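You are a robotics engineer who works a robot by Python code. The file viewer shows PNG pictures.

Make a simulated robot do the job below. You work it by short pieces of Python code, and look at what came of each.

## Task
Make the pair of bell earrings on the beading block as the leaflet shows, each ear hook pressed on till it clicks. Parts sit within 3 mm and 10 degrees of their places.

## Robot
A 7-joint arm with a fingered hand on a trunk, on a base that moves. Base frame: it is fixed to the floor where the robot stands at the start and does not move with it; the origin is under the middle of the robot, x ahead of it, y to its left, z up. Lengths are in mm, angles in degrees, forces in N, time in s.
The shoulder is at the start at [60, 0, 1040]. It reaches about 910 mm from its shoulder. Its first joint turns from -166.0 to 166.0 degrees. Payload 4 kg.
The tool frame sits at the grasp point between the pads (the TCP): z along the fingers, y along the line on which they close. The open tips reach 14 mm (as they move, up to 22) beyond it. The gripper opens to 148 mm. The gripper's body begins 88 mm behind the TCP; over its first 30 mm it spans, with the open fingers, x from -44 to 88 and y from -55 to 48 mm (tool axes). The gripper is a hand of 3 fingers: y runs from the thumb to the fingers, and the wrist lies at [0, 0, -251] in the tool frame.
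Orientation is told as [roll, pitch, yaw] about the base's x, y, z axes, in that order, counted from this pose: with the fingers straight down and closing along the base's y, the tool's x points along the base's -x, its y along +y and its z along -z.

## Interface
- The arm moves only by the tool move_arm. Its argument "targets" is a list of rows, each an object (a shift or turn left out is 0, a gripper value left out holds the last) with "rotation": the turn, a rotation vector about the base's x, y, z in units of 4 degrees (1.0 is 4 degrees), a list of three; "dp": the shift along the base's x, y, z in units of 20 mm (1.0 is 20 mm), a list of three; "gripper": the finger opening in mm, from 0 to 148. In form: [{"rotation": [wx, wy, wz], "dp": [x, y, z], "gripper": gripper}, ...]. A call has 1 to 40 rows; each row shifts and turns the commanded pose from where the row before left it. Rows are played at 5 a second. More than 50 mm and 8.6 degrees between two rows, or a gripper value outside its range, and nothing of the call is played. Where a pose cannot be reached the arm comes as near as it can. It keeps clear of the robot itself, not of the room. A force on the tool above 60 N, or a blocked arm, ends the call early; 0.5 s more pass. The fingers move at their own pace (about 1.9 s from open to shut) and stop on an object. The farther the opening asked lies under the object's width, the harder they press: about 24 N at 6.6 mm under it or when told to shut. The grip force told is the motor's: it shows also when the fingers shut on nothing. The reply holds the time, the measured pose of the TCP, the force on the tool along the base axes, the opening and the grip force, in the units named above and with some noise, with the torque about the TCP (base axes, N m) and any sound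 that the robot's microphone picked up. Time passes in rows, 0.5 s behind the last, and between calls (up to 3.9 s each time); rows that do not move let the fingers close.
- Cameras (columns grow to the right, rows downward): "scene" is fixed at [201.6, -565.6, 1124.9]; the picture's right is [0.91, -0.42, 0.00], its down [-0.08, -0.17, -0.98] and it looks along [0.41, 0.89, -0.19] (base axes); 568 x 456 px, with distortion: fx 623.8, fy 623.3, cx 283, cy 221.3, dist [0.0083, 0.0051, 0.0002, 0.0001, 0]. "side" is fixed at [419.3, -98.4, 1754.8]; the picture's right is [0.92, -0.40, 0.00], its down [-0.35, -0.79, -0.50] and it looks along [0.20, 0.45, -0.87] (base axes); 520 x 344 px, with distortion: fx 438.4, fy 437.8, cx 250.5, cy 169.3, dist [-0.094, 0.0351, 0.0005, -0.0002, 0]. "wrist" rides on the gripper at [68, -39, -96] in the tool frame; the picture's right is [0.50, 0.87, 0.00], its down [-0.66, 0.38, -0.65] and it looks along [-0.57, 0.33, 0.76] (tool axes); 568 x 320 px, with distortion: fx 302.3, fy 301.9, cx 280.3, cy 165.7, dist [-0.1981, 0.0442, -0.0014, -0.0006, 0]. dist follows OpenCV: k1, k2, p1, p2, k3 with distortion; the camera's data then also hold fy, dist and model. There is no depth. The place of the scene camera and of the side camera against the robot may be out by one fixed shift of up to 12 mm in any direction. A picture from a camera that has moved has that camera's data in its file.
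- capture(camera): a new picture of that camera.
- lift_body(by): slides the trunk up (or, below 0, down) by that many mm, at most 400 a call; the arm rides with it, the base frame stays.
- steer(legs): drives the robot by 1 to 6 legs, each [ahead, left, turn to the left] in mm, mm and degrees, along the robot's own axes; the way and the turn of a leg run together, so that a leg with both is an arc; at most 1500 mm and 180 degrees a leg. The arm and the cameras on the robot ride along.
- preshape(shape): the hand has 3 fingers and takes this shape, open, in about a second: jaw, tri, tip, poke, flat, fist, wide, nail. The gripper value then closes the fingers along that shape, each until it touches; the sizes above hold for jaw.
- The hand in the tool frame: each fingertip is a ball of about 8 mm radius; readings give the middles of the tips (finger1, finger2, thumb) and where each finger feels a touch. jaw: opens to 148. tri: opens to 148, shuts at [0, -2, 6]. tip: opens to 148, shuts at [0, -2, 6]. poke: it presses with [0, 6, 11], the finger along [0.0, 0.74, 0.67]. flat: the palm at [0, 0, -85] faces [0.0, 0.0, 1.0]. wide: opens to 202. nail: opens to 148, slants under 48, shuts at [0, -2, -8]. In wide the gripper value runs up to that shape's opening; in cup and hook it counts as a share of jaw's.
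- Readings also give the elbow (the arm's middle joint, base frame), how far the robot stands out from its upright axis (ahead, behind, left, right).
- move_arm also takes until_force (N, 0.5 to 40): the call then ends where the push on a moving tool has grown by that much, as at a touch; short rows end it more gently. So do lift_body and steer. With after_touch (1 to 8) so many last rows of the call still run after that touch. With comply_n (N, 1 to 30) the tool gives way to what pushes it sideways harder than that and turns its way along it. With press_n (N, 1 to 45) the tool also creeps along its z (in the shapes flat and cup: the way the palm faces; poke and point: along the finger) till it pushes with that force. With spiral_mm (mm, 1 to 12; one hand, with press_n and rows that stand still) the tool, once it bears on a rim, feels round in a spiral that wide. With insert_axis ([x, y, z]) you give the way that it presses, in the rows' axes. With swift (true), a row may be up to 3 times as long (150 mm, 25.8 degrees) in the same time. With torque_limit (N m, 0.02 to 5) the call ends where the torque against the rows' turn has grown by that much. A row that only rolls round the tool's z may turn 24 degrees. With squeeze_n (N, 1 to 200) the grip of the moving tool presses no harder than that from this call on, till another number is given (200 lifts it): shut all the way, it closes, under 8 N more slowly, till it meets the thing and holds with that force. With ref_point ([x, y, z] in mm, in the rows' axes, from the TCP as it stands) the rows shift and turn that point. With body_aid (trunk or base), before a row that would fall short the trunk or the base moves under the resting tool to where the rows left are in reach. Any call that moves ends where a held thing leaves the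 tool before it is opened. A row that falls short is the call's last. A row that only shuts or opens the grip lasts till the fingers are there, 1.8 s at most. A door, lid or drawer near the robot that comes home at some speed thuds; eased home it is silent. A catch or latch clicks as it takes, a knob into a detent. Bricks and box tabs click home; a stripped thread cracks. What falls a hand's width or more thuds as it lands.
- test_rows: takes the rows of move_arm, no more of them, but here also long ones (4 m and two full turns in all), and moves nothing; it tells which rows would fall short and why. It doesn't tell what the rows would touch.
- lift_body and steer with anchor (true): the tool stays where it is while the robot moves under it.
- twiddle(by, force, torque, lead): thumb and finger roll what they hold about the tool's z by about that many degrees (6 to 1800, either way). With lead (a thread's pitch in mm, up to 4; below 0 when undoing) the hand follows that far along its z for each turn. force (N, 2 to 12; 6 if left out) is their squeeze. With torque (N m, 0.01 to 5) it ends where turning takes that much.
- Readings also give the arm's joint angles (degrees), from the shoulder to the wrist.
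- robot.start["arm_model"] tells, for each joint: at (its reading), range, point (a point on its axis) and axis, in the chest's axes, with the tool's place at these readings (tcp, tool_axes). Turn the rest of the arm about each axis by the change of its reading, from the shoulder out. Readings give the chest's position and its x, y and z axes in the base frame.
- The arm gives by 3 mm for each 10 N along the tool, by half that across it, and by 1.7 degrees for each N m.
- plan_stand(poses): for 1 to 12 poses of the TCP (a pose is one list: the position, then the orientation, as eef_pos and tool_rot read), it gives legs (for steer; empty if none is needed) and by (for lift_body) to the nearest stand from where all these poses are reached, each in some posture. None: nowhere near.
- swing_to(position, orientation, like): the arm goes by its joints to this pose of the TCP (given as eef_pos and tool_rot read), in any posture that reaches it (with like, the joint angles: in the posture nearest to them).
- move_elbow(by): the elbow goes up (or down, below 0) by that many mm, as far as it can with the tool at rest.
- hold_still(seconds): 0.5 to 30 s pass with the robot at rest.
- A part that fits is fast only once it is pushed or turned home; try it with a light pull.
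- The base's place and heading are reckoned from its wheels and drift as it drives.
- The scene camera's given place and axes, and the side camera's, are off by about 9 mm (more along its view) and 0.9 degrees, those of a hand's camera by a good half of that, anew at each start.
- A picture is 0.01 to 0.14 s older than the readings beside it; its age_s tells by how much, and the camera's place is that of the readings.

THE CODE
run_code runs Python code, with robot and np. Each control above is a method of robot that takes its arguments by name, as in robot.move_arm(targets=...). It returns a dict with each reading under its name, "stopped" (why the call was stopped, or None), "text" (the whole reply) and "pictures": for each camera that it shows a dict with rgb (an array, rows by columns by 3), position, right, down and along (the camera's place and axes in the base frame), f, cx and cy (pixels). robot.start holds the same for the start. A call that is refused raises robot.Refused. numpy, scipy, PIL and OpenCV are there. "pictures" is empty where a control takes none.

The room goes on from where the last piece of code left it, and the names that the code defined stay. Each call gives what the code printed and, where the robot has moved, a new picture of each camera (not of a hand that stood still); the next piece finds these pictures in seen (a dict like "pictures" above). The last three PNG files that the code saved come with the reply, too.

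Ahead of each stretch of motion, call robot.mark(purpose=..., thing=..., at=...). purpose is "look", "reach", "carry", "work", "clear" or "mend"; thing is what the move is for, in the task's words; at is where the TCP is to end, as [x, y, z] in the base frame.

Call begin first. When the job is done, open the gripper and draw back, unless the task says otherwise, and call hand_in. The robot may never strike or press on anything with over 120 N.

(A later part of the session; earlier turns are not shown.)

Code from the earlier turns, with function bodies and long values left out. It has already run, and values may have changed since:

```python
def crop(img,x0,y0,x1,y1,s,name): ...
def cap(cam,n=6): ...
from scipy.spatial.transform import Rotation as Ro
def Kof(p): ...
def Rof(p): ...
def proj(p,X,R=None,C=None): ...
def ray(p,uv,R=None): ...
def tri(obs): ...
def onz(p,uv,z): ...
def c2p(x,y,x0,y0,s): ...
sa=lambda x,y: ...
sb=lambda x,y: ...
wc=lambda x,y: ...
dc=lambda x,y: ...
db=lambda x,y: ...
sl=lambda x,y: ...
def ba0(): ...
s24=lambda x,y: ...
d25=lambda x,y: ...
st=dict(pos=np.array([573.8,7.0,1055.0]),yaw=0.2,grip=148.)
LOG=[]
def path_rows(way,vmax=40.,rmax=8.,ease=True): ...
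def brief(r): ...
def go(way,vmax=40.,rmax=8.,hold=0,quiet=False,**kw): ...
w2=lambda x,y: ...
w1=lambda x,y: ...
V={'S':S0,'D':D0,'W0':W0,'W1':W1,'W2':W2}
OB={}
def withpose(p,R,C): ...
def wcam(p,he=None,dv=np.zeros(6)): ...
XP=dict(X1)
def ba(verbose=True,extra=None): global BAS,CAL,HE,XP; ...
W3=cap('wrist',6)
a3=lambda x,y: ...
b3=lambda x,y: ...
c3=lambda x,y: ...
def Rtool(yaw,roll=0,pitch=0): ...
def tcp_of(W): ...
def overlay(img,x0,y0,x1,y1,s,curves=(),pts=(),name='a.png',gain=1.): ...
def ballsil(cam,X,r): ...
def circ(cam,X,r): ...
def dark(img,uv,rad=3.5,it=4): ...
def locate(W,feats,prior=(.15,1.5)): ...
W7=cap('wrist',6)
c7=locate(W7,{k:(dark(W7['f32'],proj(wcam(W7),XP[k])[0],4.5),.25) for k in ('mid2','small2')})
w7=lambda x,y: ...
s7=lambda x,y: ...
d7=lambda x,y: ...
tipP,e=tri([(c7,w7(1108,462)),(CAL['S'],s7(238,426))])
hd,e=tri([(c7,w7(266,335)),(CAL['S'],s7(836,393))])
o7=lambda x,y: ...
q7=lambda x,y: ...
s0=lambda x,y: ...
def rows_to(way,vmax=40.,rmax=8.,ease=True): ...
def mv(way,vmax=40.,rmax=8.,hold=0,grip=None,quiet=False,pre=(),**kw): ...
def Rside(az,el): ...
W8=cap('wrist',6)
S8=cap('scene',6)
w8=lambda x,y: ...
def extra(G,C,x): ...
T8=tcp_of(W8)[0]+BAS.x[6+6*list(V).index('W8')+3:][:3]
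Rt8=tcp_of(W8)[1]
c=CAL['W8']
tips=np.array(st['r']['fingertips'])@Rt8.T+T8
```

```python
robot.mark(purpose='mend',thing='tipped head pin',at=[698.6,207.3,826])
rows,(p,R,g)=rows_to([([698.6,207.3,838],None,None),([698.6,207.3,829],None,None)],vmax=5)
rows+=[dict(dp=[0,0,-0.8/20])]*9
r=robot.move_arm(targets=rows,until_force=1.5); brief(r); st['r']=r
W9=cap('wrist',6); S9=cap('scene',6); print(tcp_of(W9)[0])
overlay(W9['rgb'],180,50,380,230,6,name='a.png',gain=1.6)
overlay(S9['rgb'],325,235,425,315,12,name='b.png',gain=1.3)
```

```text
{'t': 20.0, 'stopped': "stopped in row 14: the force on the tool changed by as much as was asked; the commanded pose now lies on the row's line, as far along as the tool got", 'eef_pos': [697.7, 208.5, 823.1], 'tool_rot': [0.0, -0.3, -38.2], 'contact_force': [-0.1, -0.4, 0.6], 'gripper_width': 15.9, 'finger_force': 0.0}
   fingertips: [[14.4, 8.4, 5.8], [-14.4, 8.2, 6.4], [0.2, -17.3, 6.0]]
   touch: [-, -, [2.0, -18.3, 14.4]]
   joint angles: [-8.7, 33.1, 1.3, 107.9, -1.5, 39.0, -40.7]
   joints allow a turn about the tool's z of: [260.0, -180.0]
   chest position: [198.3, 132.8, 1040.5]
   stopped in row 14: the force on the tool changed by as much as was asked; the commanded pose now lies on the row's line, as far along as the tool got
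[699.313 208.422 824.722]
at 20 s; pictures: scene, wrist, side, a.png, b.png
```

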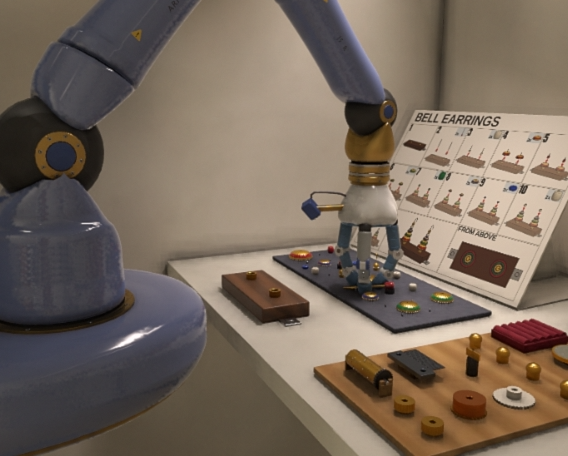

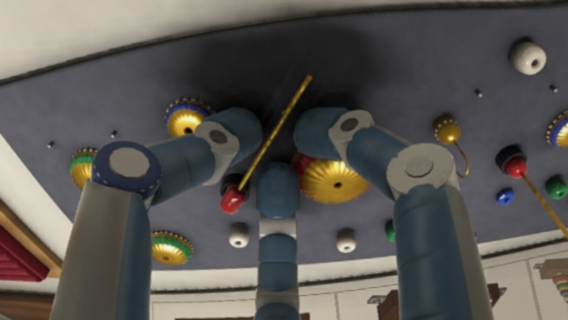

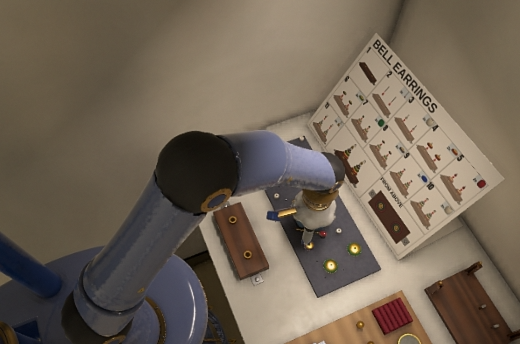

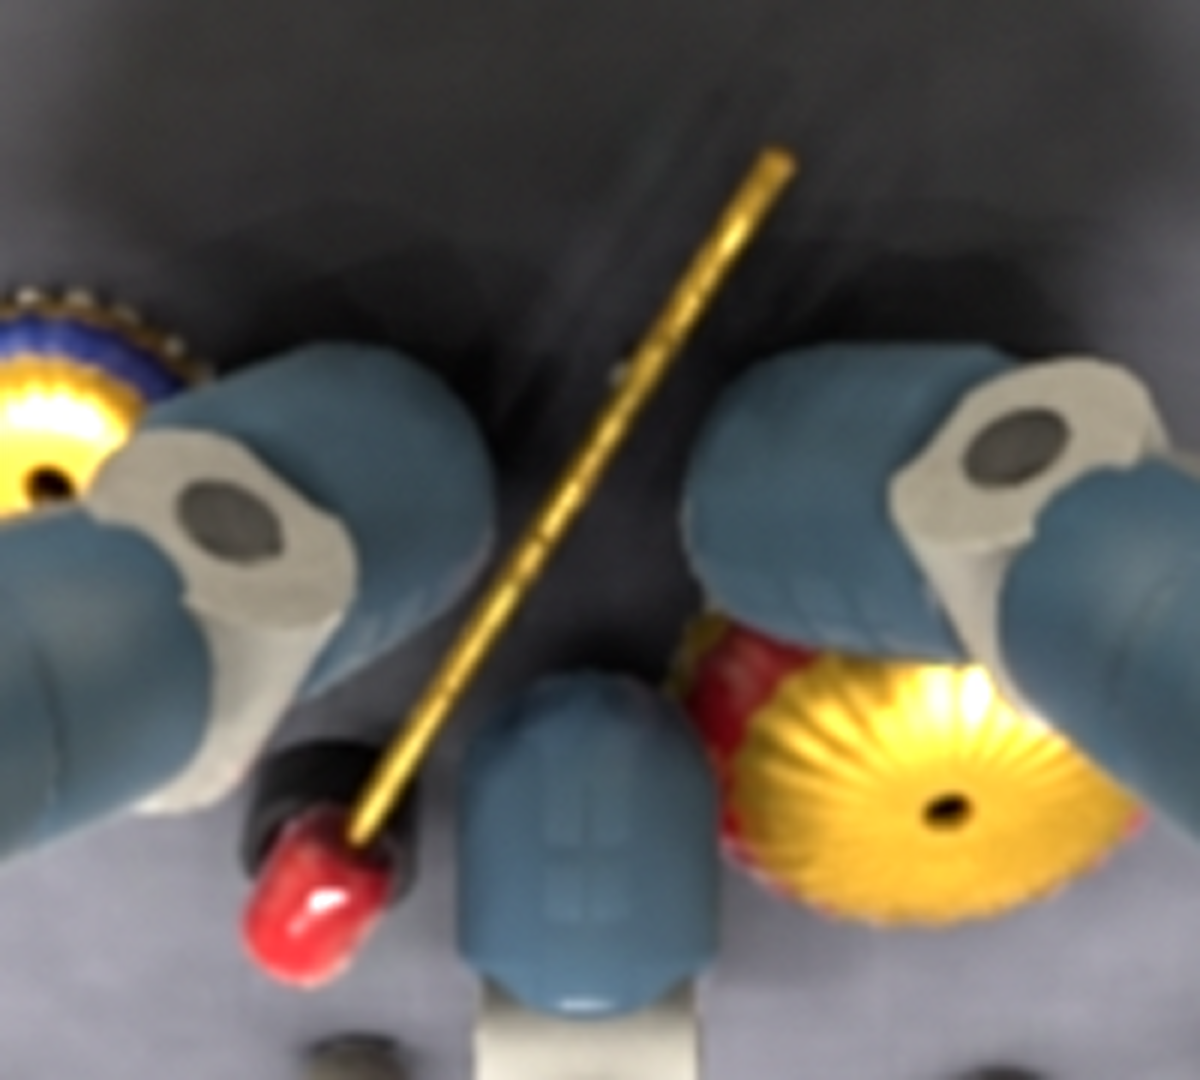

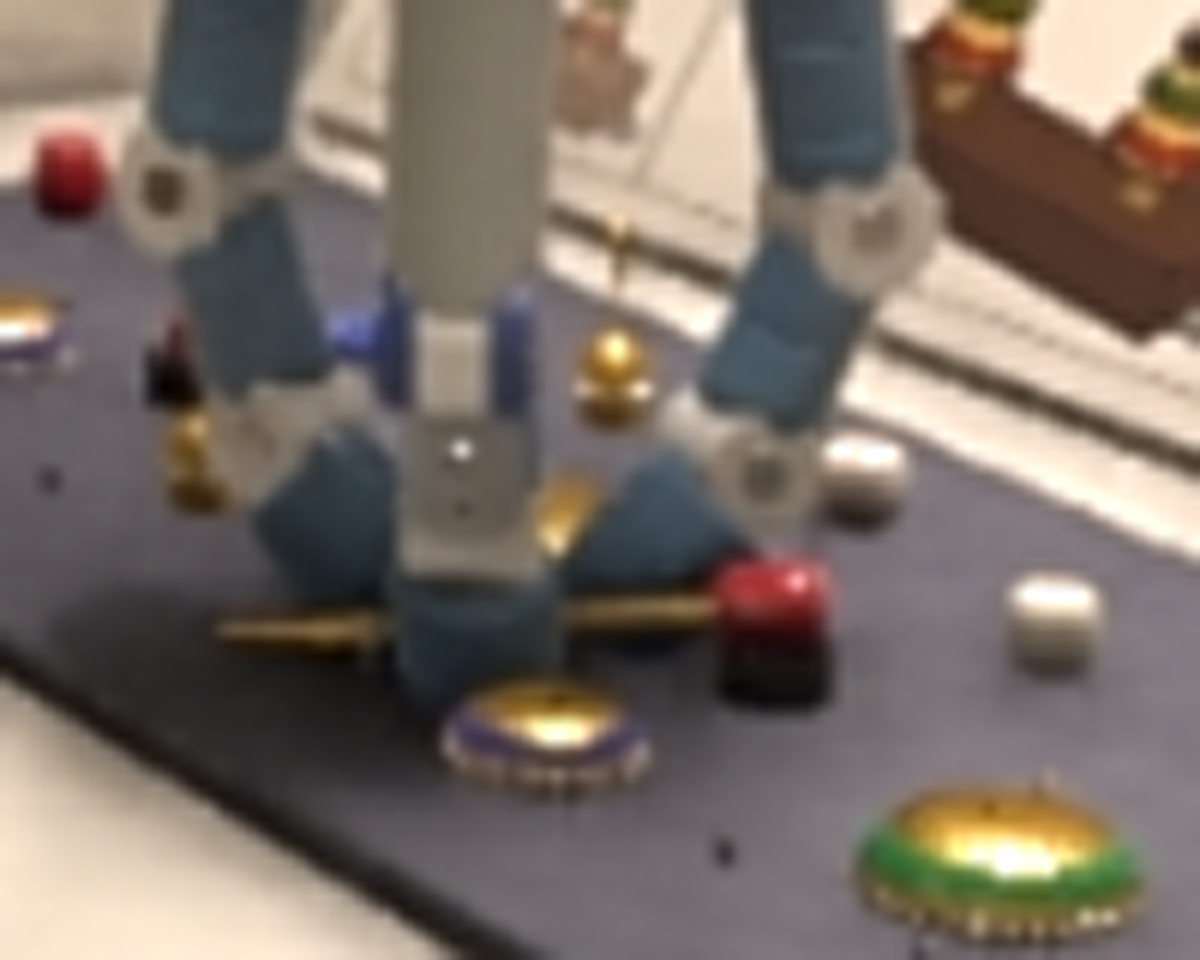

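```python
def loc(W,fs,**kw):
    c=wcam(W); F={k:(dark(W['f32'],proj(c,XP[k])[0],rad),.25) for k,rad in fs}
    c=locate(W,F,**kw); c['Rt']=tcp_of(W)[1]; return c
c9=loc(W9,[('small2',6),('bigR',5.5),('pearl2_h',3.5),('pearl3_h',3.5),('pearl1_h',5)]); print(c9['tcp'],c9['res'])
print([ (c9['Rt'].T@(XP[k]-c9['tcp'])).round(1) for k in ('lyHead','lyTip')])
st['pos']=np.array([698.6,207.3,823.9])
r=robot.move_arm(targets=[dict(dp=[0,0,.6/20]),dict(gripper=0),dict(gripper=0),dict(gripper=0)],squeeze_n=4); st['grip']=0; st['r']=r; brief(r)
W10=cap('wrist',6); S10=cap('scene',6); print(tcp_of(W10)[0])
overlay(W10['rgb'],180,50,380,230,6,name='a.png',gain=1.6)
overlay(S10['rgb'],325,235,425,315,12,name='b.png',gain=1.3)
```

```text
[698.941 208.285 824.096] {'small2': array([0.05, 0.32]), 'bigR': array([-0.  , -0.75]), 'pearl2_h': array([-0.24, -0.06]), 'pearl3_h': array([0.08, 0.07]), 'pearl1_h': array([0.03, 0.01])}
[array([-34.2,  -5. ,   0.3]), array([34.5, -5.6,  9.1])]
{'t': 21.7, 'stopped': None, 'eef_pos': [698.7, 207.9, 825.9], 'tool_rot': [0.0, -0.3, -38.2], 'contact_force': [0.1, -0.3, 3.4], 'gripper_width': 0.0, 'finger_force': 4.4}
   mean force: [-0.56, -0.09, 1.79]
   fingertips: [[6.0, 3.2, 5.8], [-6.1, 3.3, 6.0], [0.2, -5.7, 5.0]]
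   touch: [-, -, [0.2, -3.2, 9.6]]
   joint angles: [-8.7, 32.8, 1.3, 107.9, -1.5, 39.2, -40.7]
   joints allow a turn about the tool's z of: [260.0, -180.0]
   chest position: [198.1, 132.8, 1040.6]
[698.998 208.421 825.592]
at 22 s; pictures: scene, wrist, side, a.png, b.png
```

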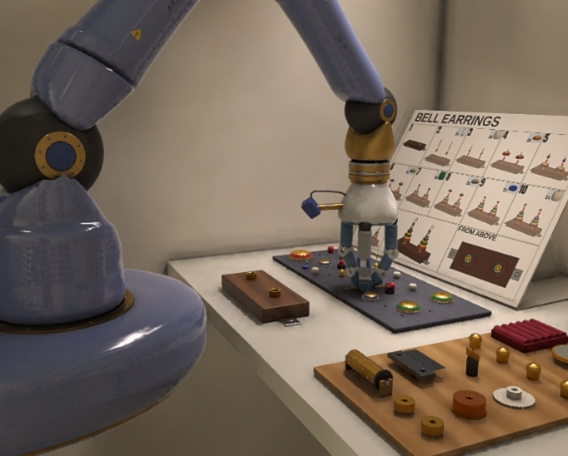

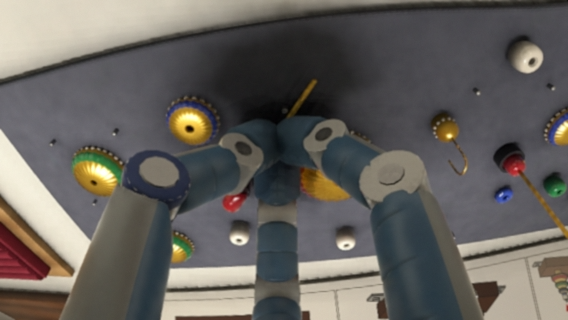

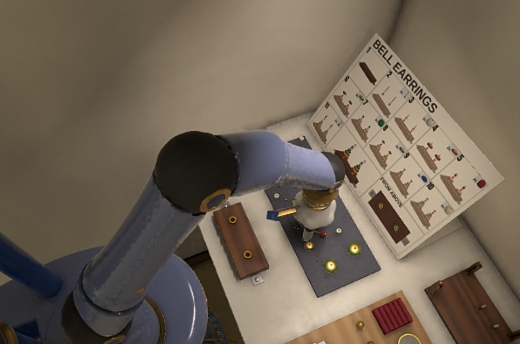

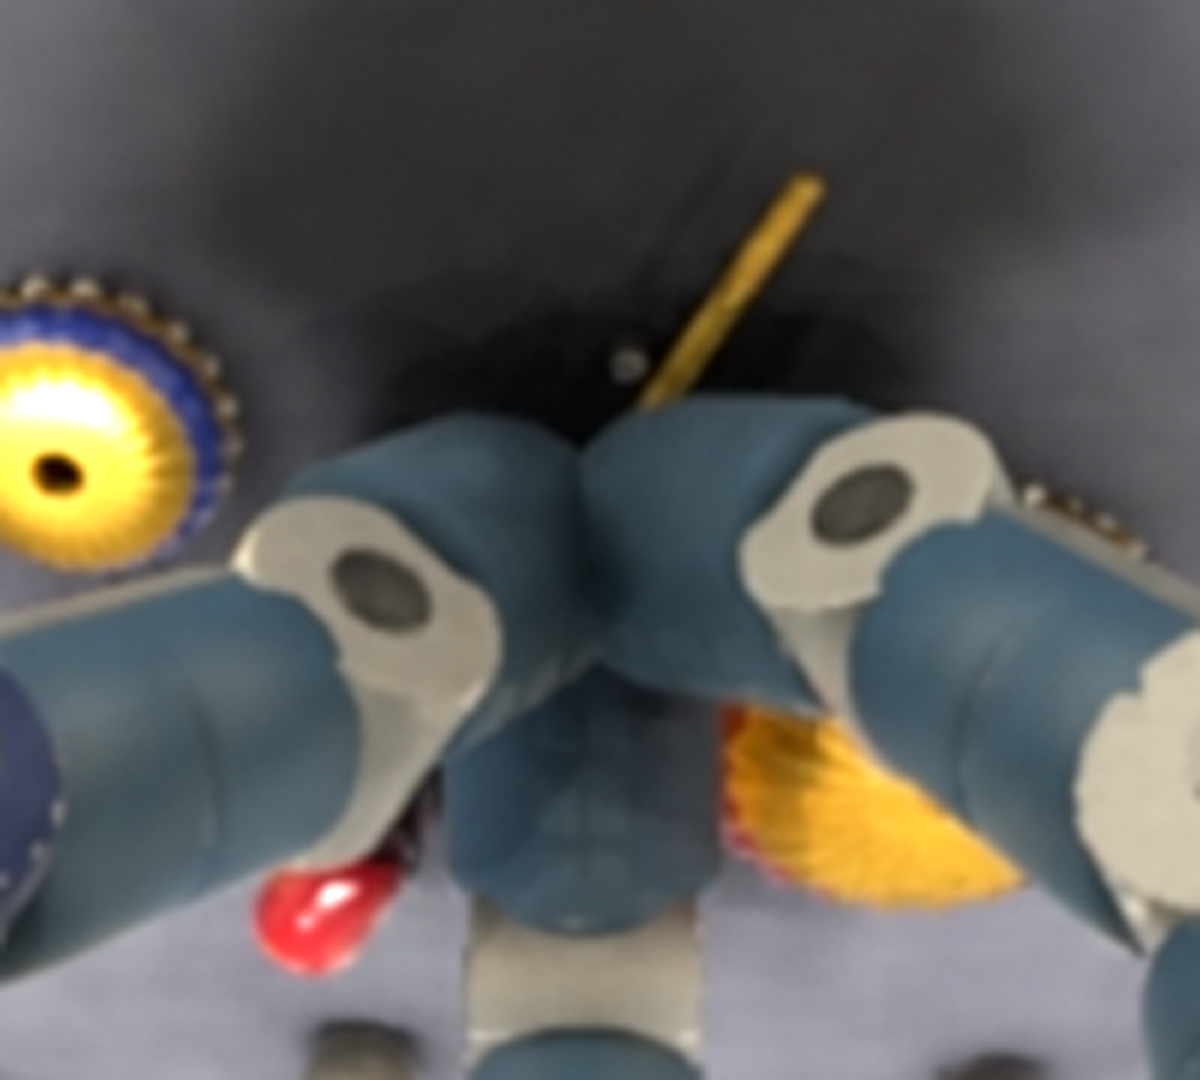

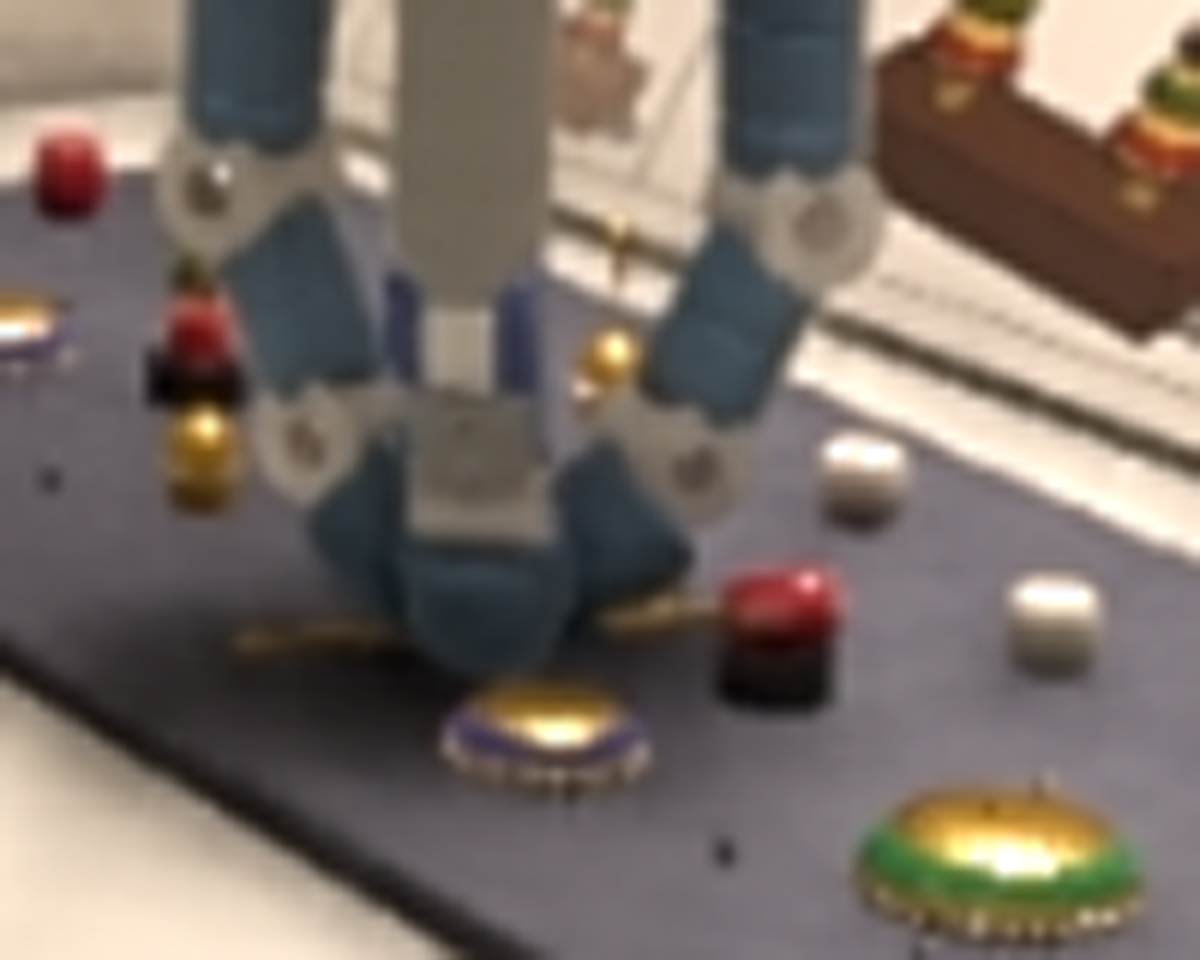

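```python
c10=loc(W10,[('small2',6),('pearl2_h',3.5),('pearl3_h',3.5),('pearl1_h',5),('mid1',3.5)]); print(c10['tcp'],c10['res'])
S10=cap('scene',10)
o=lambda x,y:c2p(x,y,180,50,6); q=lambda x,y:c2p(x,y,325,235,12)
def totool(c,X): return c['Rt'].T@(X-c['tcp'])
for n,cc,a,b in [('tip9',c9,o(779,160),q(222,630)),('head9',c9,o(318,898),q(774,598)),('tip10',c10,o(809,185),q(240,641)),('head10',c10,o(330,888),q(782,602)),('post',c10,o(628,364),q(372,648))]:
    X,e=tri([(cc,a),(CAL['S'],b)]); print(n,X.round(1),totool(cc,X).round(1),e)
tips=np.array(st['r']['fingertips'])@c10['Rt'].T+c10['tcp']
overlay(W10['rgb'],180,50,380,230,6,[(ballsil(c10,x,8),(255,255,0)) for x in tips],name='a.png',gain=1.6)
overlay(S10['rgb'],335,260,405,305,18,[(ballsil(CAL['S'],x,8),(255,255,0)) for x in tips],name='b.png',gain=2)
```

```text
[698.731 208.12  825.937] {'small2': array([0.02, 0.06]), 'pearl2_h': array([-0.27, -0.03]), 'pearl3_h': array([ 0.07, -0.04]), 'pearl1_h': array([ 0.03, -0.03]), 'mid1': array([0.06, 0.02])}
tip9 [668.9 225.2 815.2] [34.1 -5.3  8.7] [array([ 0.1, -0.3]), array([ 0.1, -0. ])]
head9 [722.8 183.1 824.1] [-34.4  -5.    0.2] [array([-0.1,  0.6]), array([-0.1,  0.1])]
tip10 [672.7 227.1 812.7] [32.3 -1.1 13.1] [array([ 0.1, -0.4]), array([ 0.1, -0. ])]
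head10 [724.3 183.3 823.4] [-35.4  -3.7   2.8] [array([-0. ,  0.5]), array([-0.1,  0.1])]
post [683.9 213.5 814.3] [15.  -5.  11.6] [array([ 0.1, -0.3]), array([ 0.1, -0. ])]
at 22 s; pictures: a.png, b.png
```

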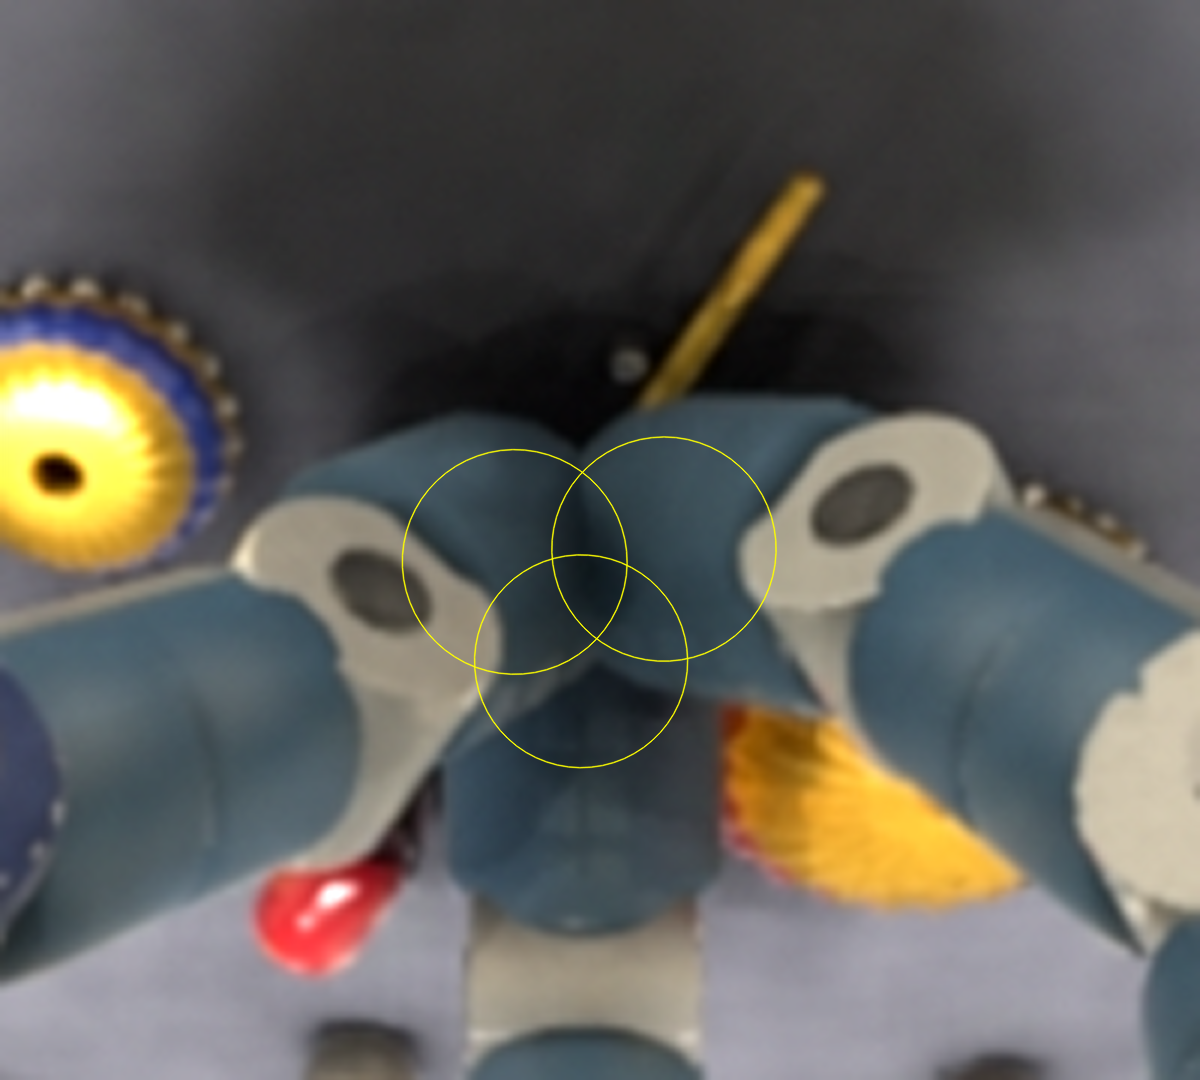

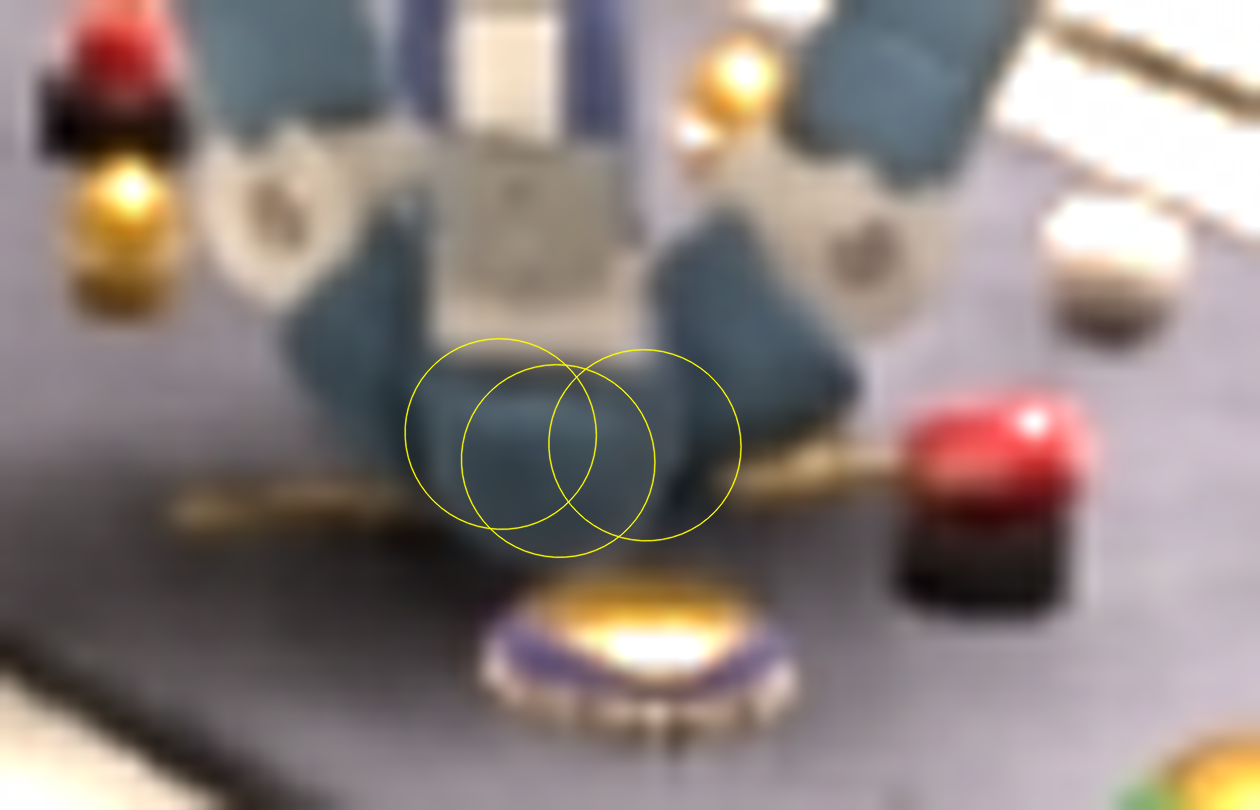

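```python
robot.mark(purpose='mend',thing='tipped head pin',at=[706.0,201.4,823.5])
Rt=st['R']; tgt=st['pos']+Rt@np.array([-9.6,0.2,0]); tgt[2]=823.5
mid=(st['pos']+tgt)/2; mid[2]=824.6
r=mv([(mid,None,None),(tgt,None,None)],vmax=4,pre=[dict(gripper=14)],hold=2); st['grip']=14
W11=cap('wrist',6); S11=cap('scene',8)
c11=loc(W11,[('small2',6),('pearl2_h',3.5),('pearl3_h',3.5),('pearl1_h',5)]); print(c11['tcp'],c11['res'])
overlay(W11['rgb'],180,40,380,220,6,name='a.png',gain=1.6)
overlay(S11['rgb'],325,235,425,315,12,name='b.png',gain=1.5)
```

```text
cmd [706.25 201.49 823.5 ]
{'t': 23.9, 'stopped': None, 'eef_pos': [705.7, 203.5, 824.3], 'tool_rot': [0.0, -0.2, -38.2], 'contact_force': [-0.4, 0.1, 0.3], 'gripper_width': 14.0, 'finger_force': 0.1}
   mean force: [-0.48, 0.38, 0.88]
   fingertips: [[12.4, 7.1, 5.9], [-13.0, 7.3, 6.3], [0.5, -14.4, 6.4]]
   touch: [[12.3, 6.7, 15.2], -, -]
   joint angles: [-7.8, 33.8, 1.3, 106.4, -1.5, 39.7, -41.7]
   joints allow a turn about the tool's z of: [260.0, -180.0]
   chest position: [198.3, 132.8, 1040.5]
[706.301 202.453 824.363] {'small2': array([0.09, 0.08]), 'pearl2_h': array([-0.26, -0.02]), 'pearl3_h': array([ 0.03, -0.08]), 'pearl1_h': array([ 0.03, -0.02])}
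at 24 s; pictures: scene, wrist, side, a.png, b.png
```

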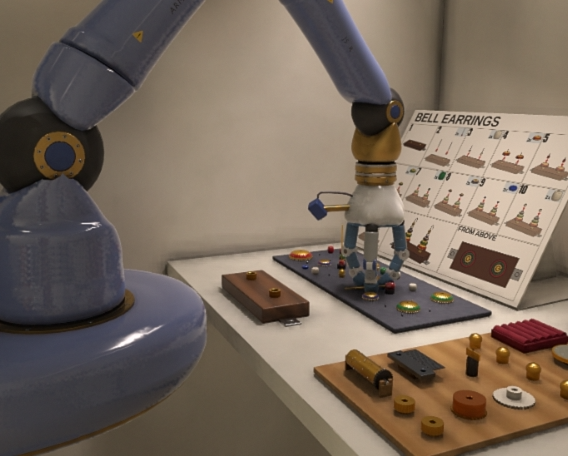

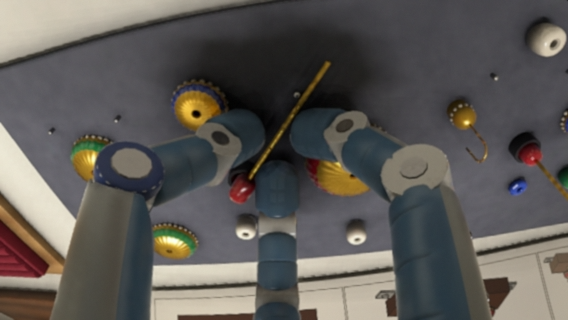

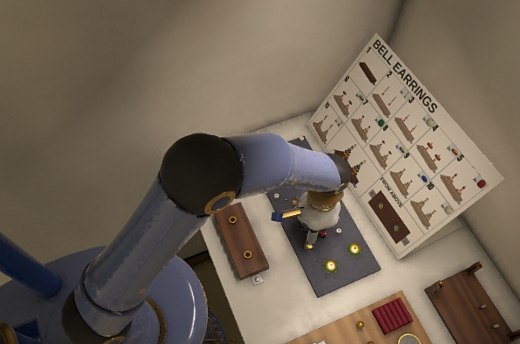

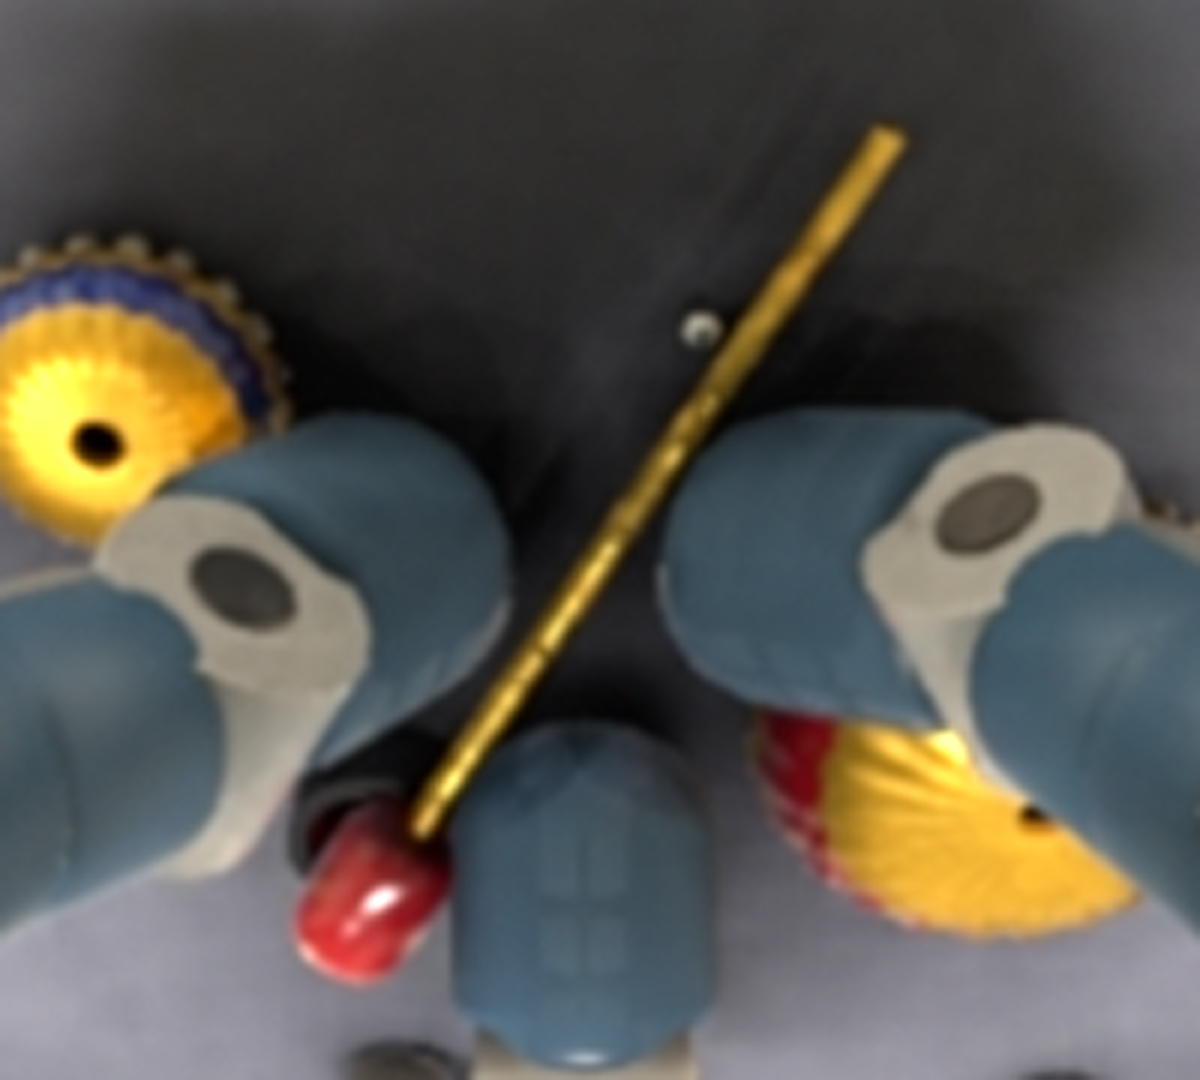

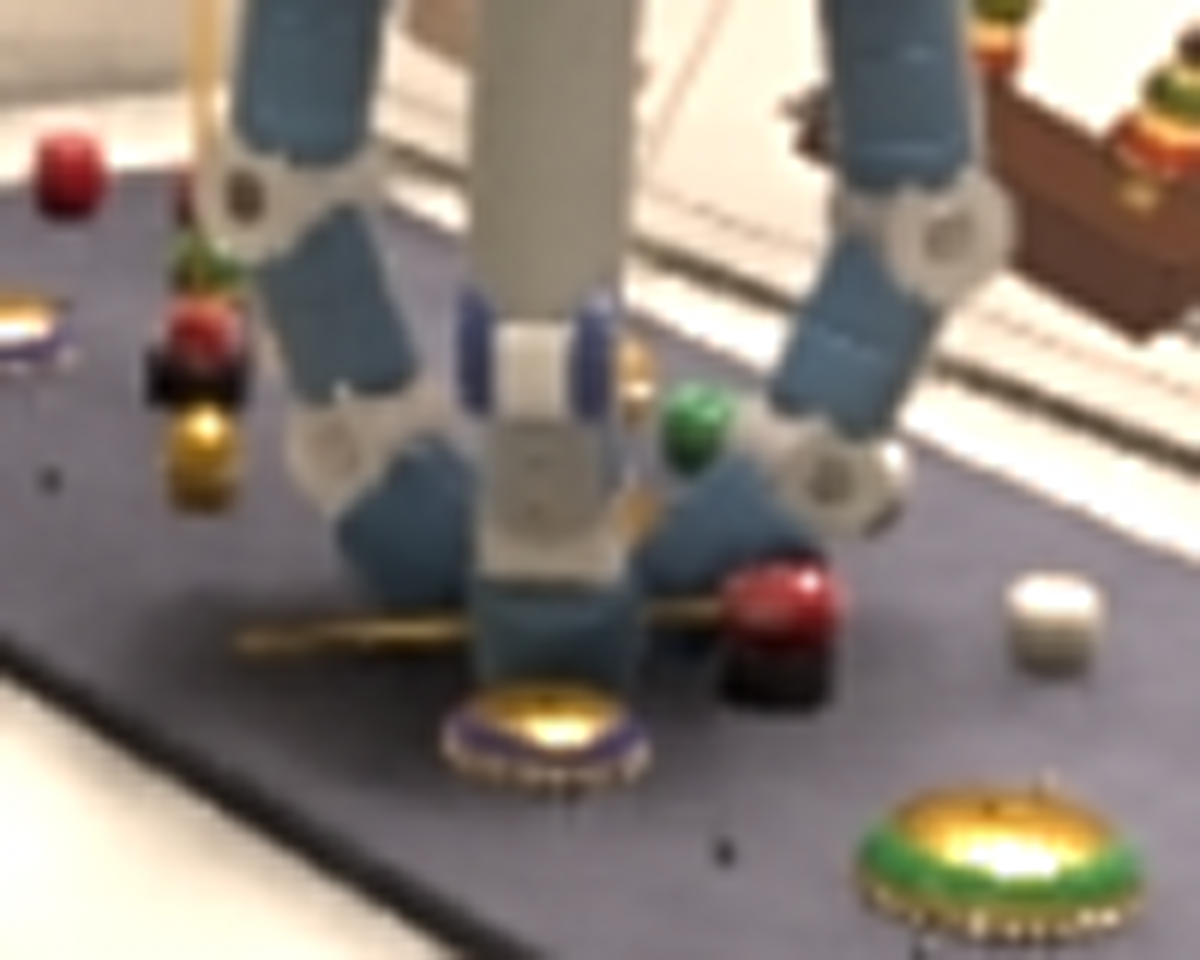

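```python
o=lambda x,y:c2p(x,y,180,40,6)
for n,cc,a,b in [('tip',c11,o(886,135),q(240,641)),('head',c11,o(371,890),q(782,602))]:
    X,e=tri([(cc,a),(CAL['S'],b)]); print(n,X.round(1),totool(cc,X).round(1),e)
r=robot.move_arm(targets=[dict(gripper=0),dict(gripper=0),dict(gripper=0)],squeeze_n=3); st['grip']=0; st['r']=r; brief(r)
W12=cap('wrist',6); S12=cap('scene',8)
c12=loc(W12,[('small2',6),('pearl2_h',3.5),('pearl3_h',3.5),('pearl1_h',5)]); print(c12['tcp'],c12['res'])
overlay(W12['rgb'],180,40,380,220,6,name='a.png',gain=1.6)
overlay(S12['rgb'],325,235,425,315,12,name='b.png',gain=1.5)
```

```text
tip [672.4 226.7 812.8] [41.7 -1.9 11.3] [array([ 0.1, -0.2]), array([ 0.1, -0. ])]
head [723.9 182.9 823.5] [-25.9  -4.5   1. ] [array([-0.1,  0.6]), array([-0.1,  0.1])]
{'t': 25.2, 'stopped': None, 'eef_pos': [705.5, 203.6, 824.7], 'tool_rot': [0.0, -0.3, -38.2], 'contact_force': [-1.1, 0.5, 2.6], 'gripper_width': 0.0, 'finger_force': 3.1}
   mean force: [-0.53, 0.56, 2.09]
   fingertips: [[6.0, 4.0, 5.8], [-6.6, 3.8, 6.2], [0.1, -9.5, 5.5]]
   touch: [[2.9, 0.8, 7.6], -, [-1.0, -4.3, 9.3]]
   joint angles: [-7.8, 33.7, 1.3, 106.4, -1.5, 39.7, -41.6]
   joints allow a turn about the tool's z of: [260.0, -180.0]
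   chest position: [198.2, 132.9, 1040.5]
[706.127 202.547 824.827] {'small2': array([0.12, 0.1 ]), 'pearl2_h': array([-0.18, -0.03]), 'pearl3_h': array([-0.06, -0.05]), 'pearl1_h': array([ 0.04, -0.05])}
at 25 s; pictures: scene, wrist, side, a.png, b.png
```

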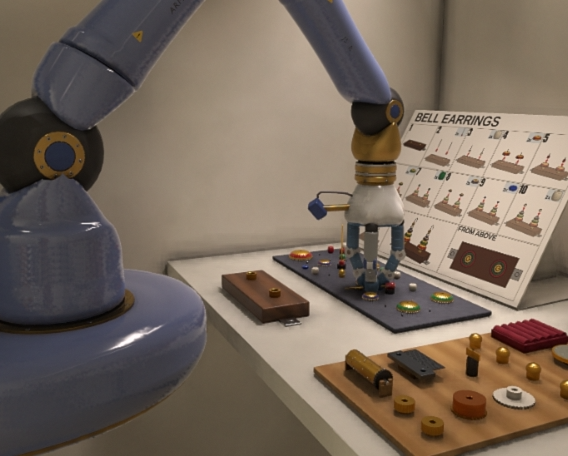

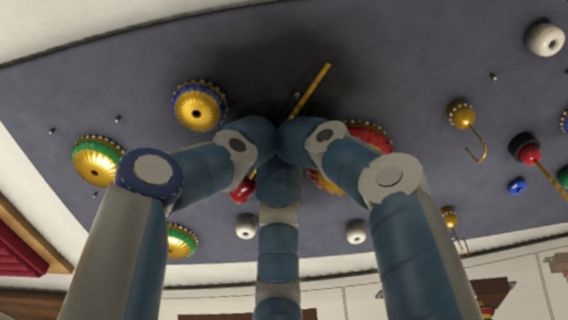

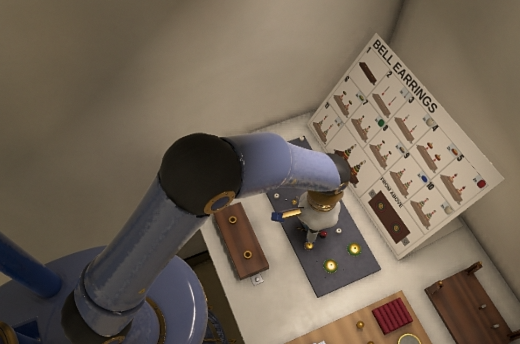

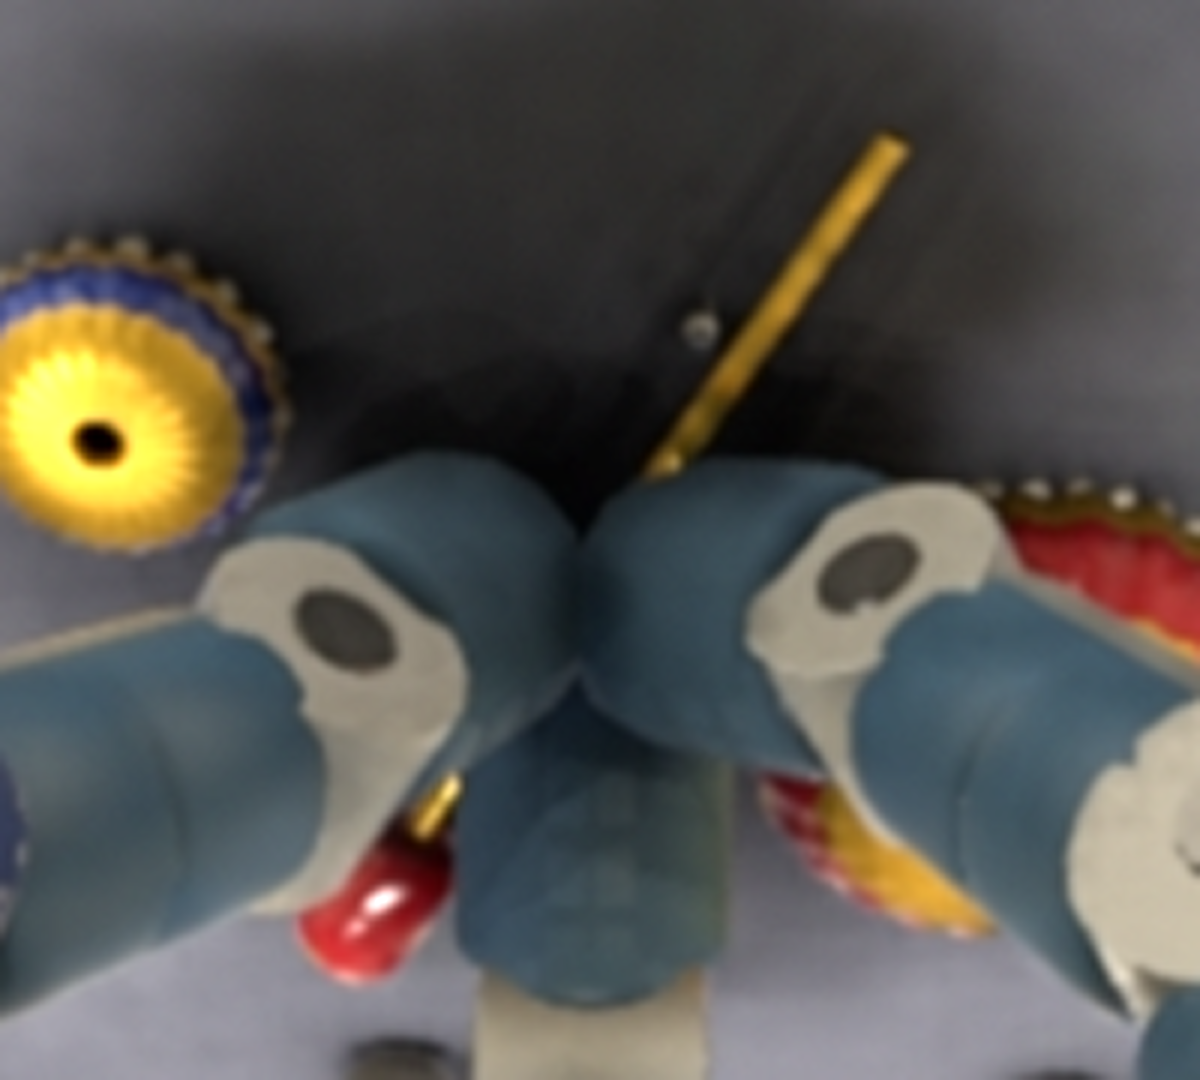

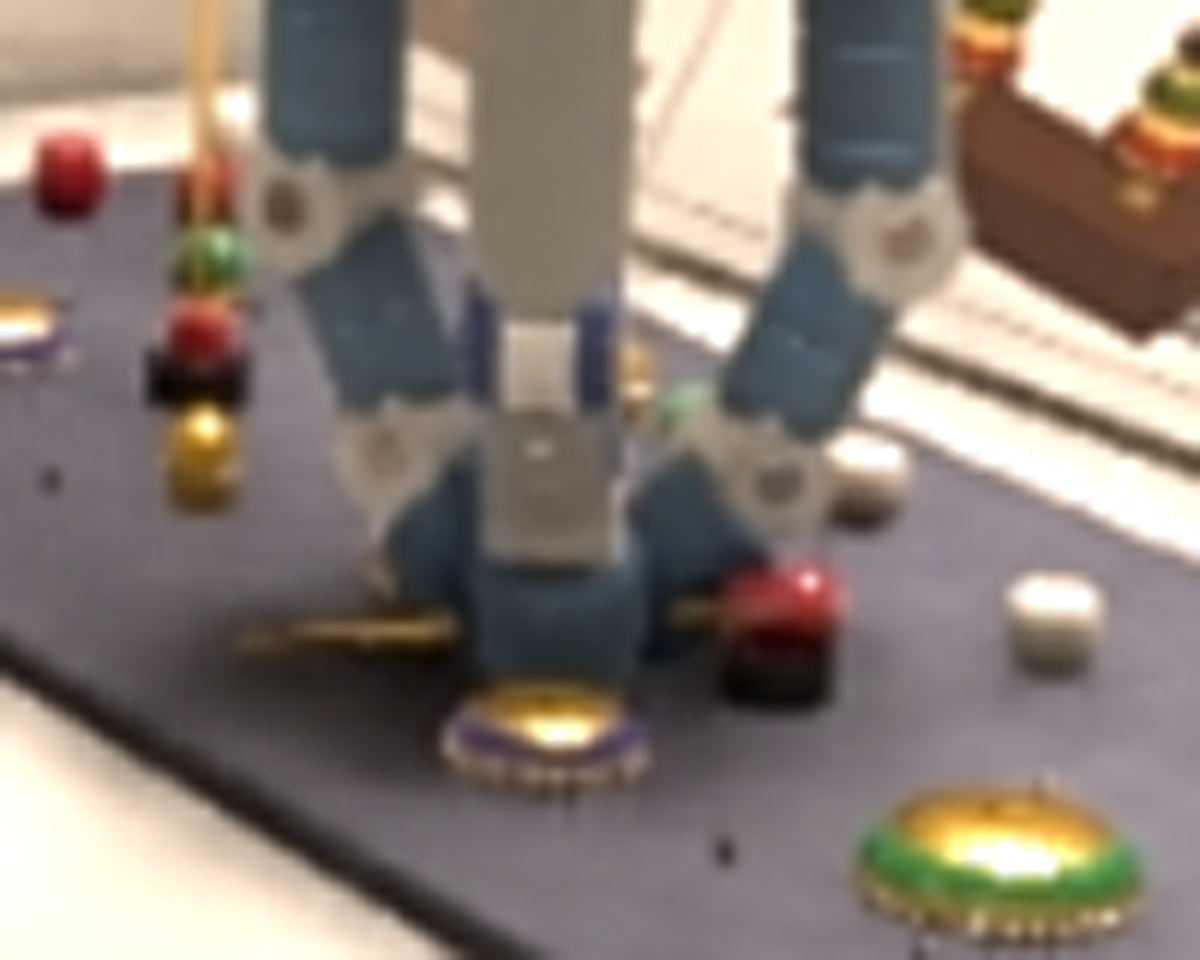

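```python
r=mv([(st['pos']+[0,0,4.5],None,None)],vmax=1.5,hold=2)
W13=cap('wrist',6); S13=cap('scene',8)
c13=loc(W13,[('small2',6),('pearl2_h',3.5),('pearl3_h',3.5),('pearl1_h',5)]); print(c13['tcp'],c13['res'])
overlay(W13['rgb'],180,40,380,220,6,name='a.png',gain=1.6)
overlay(S13['rgb'],325,235,425,315,12,name='b.png',gain=1.5)
```

```text
cmd [706.25 201.49 828.  ]
{'t': 26.5, 'stopped': None, 'eef_pos': [704.6, 201.1, 828.0], 'tool_rot': [0.0, -0.3, -38.2], 'contact_force': [-0.8, -0.2, 0.3], 'gripper_width': 0.0, 'finger_force': 2.8}
   mean force: [-0.36, -0.21, -0.22]
   fingertips: [[5.5, 2.6, 5.8], [-7.0, 2.6, 5.9], [0.1, -6.6, 5.0]]
   joint angles: [-7.8, 33.2, 1.3, 106.4, -1.5, 40.2, -41.6]
   joints allow a turn about the tool's z of: [260.0, -180.0]
   chest position: [198.4, 132.8, 1040.5]
[705.878 202.713 828.981] {'small2': array([0.13, 0.12]), 'pearl2_h': array([-0.33, -0.05]), 'pearl3_h': array([ 0.01, -0.06]), 'pearl1_h': array([ 0.04, -0.03])}
at 27 s; pictures: scene, wrist, side, a.png, b.png
```

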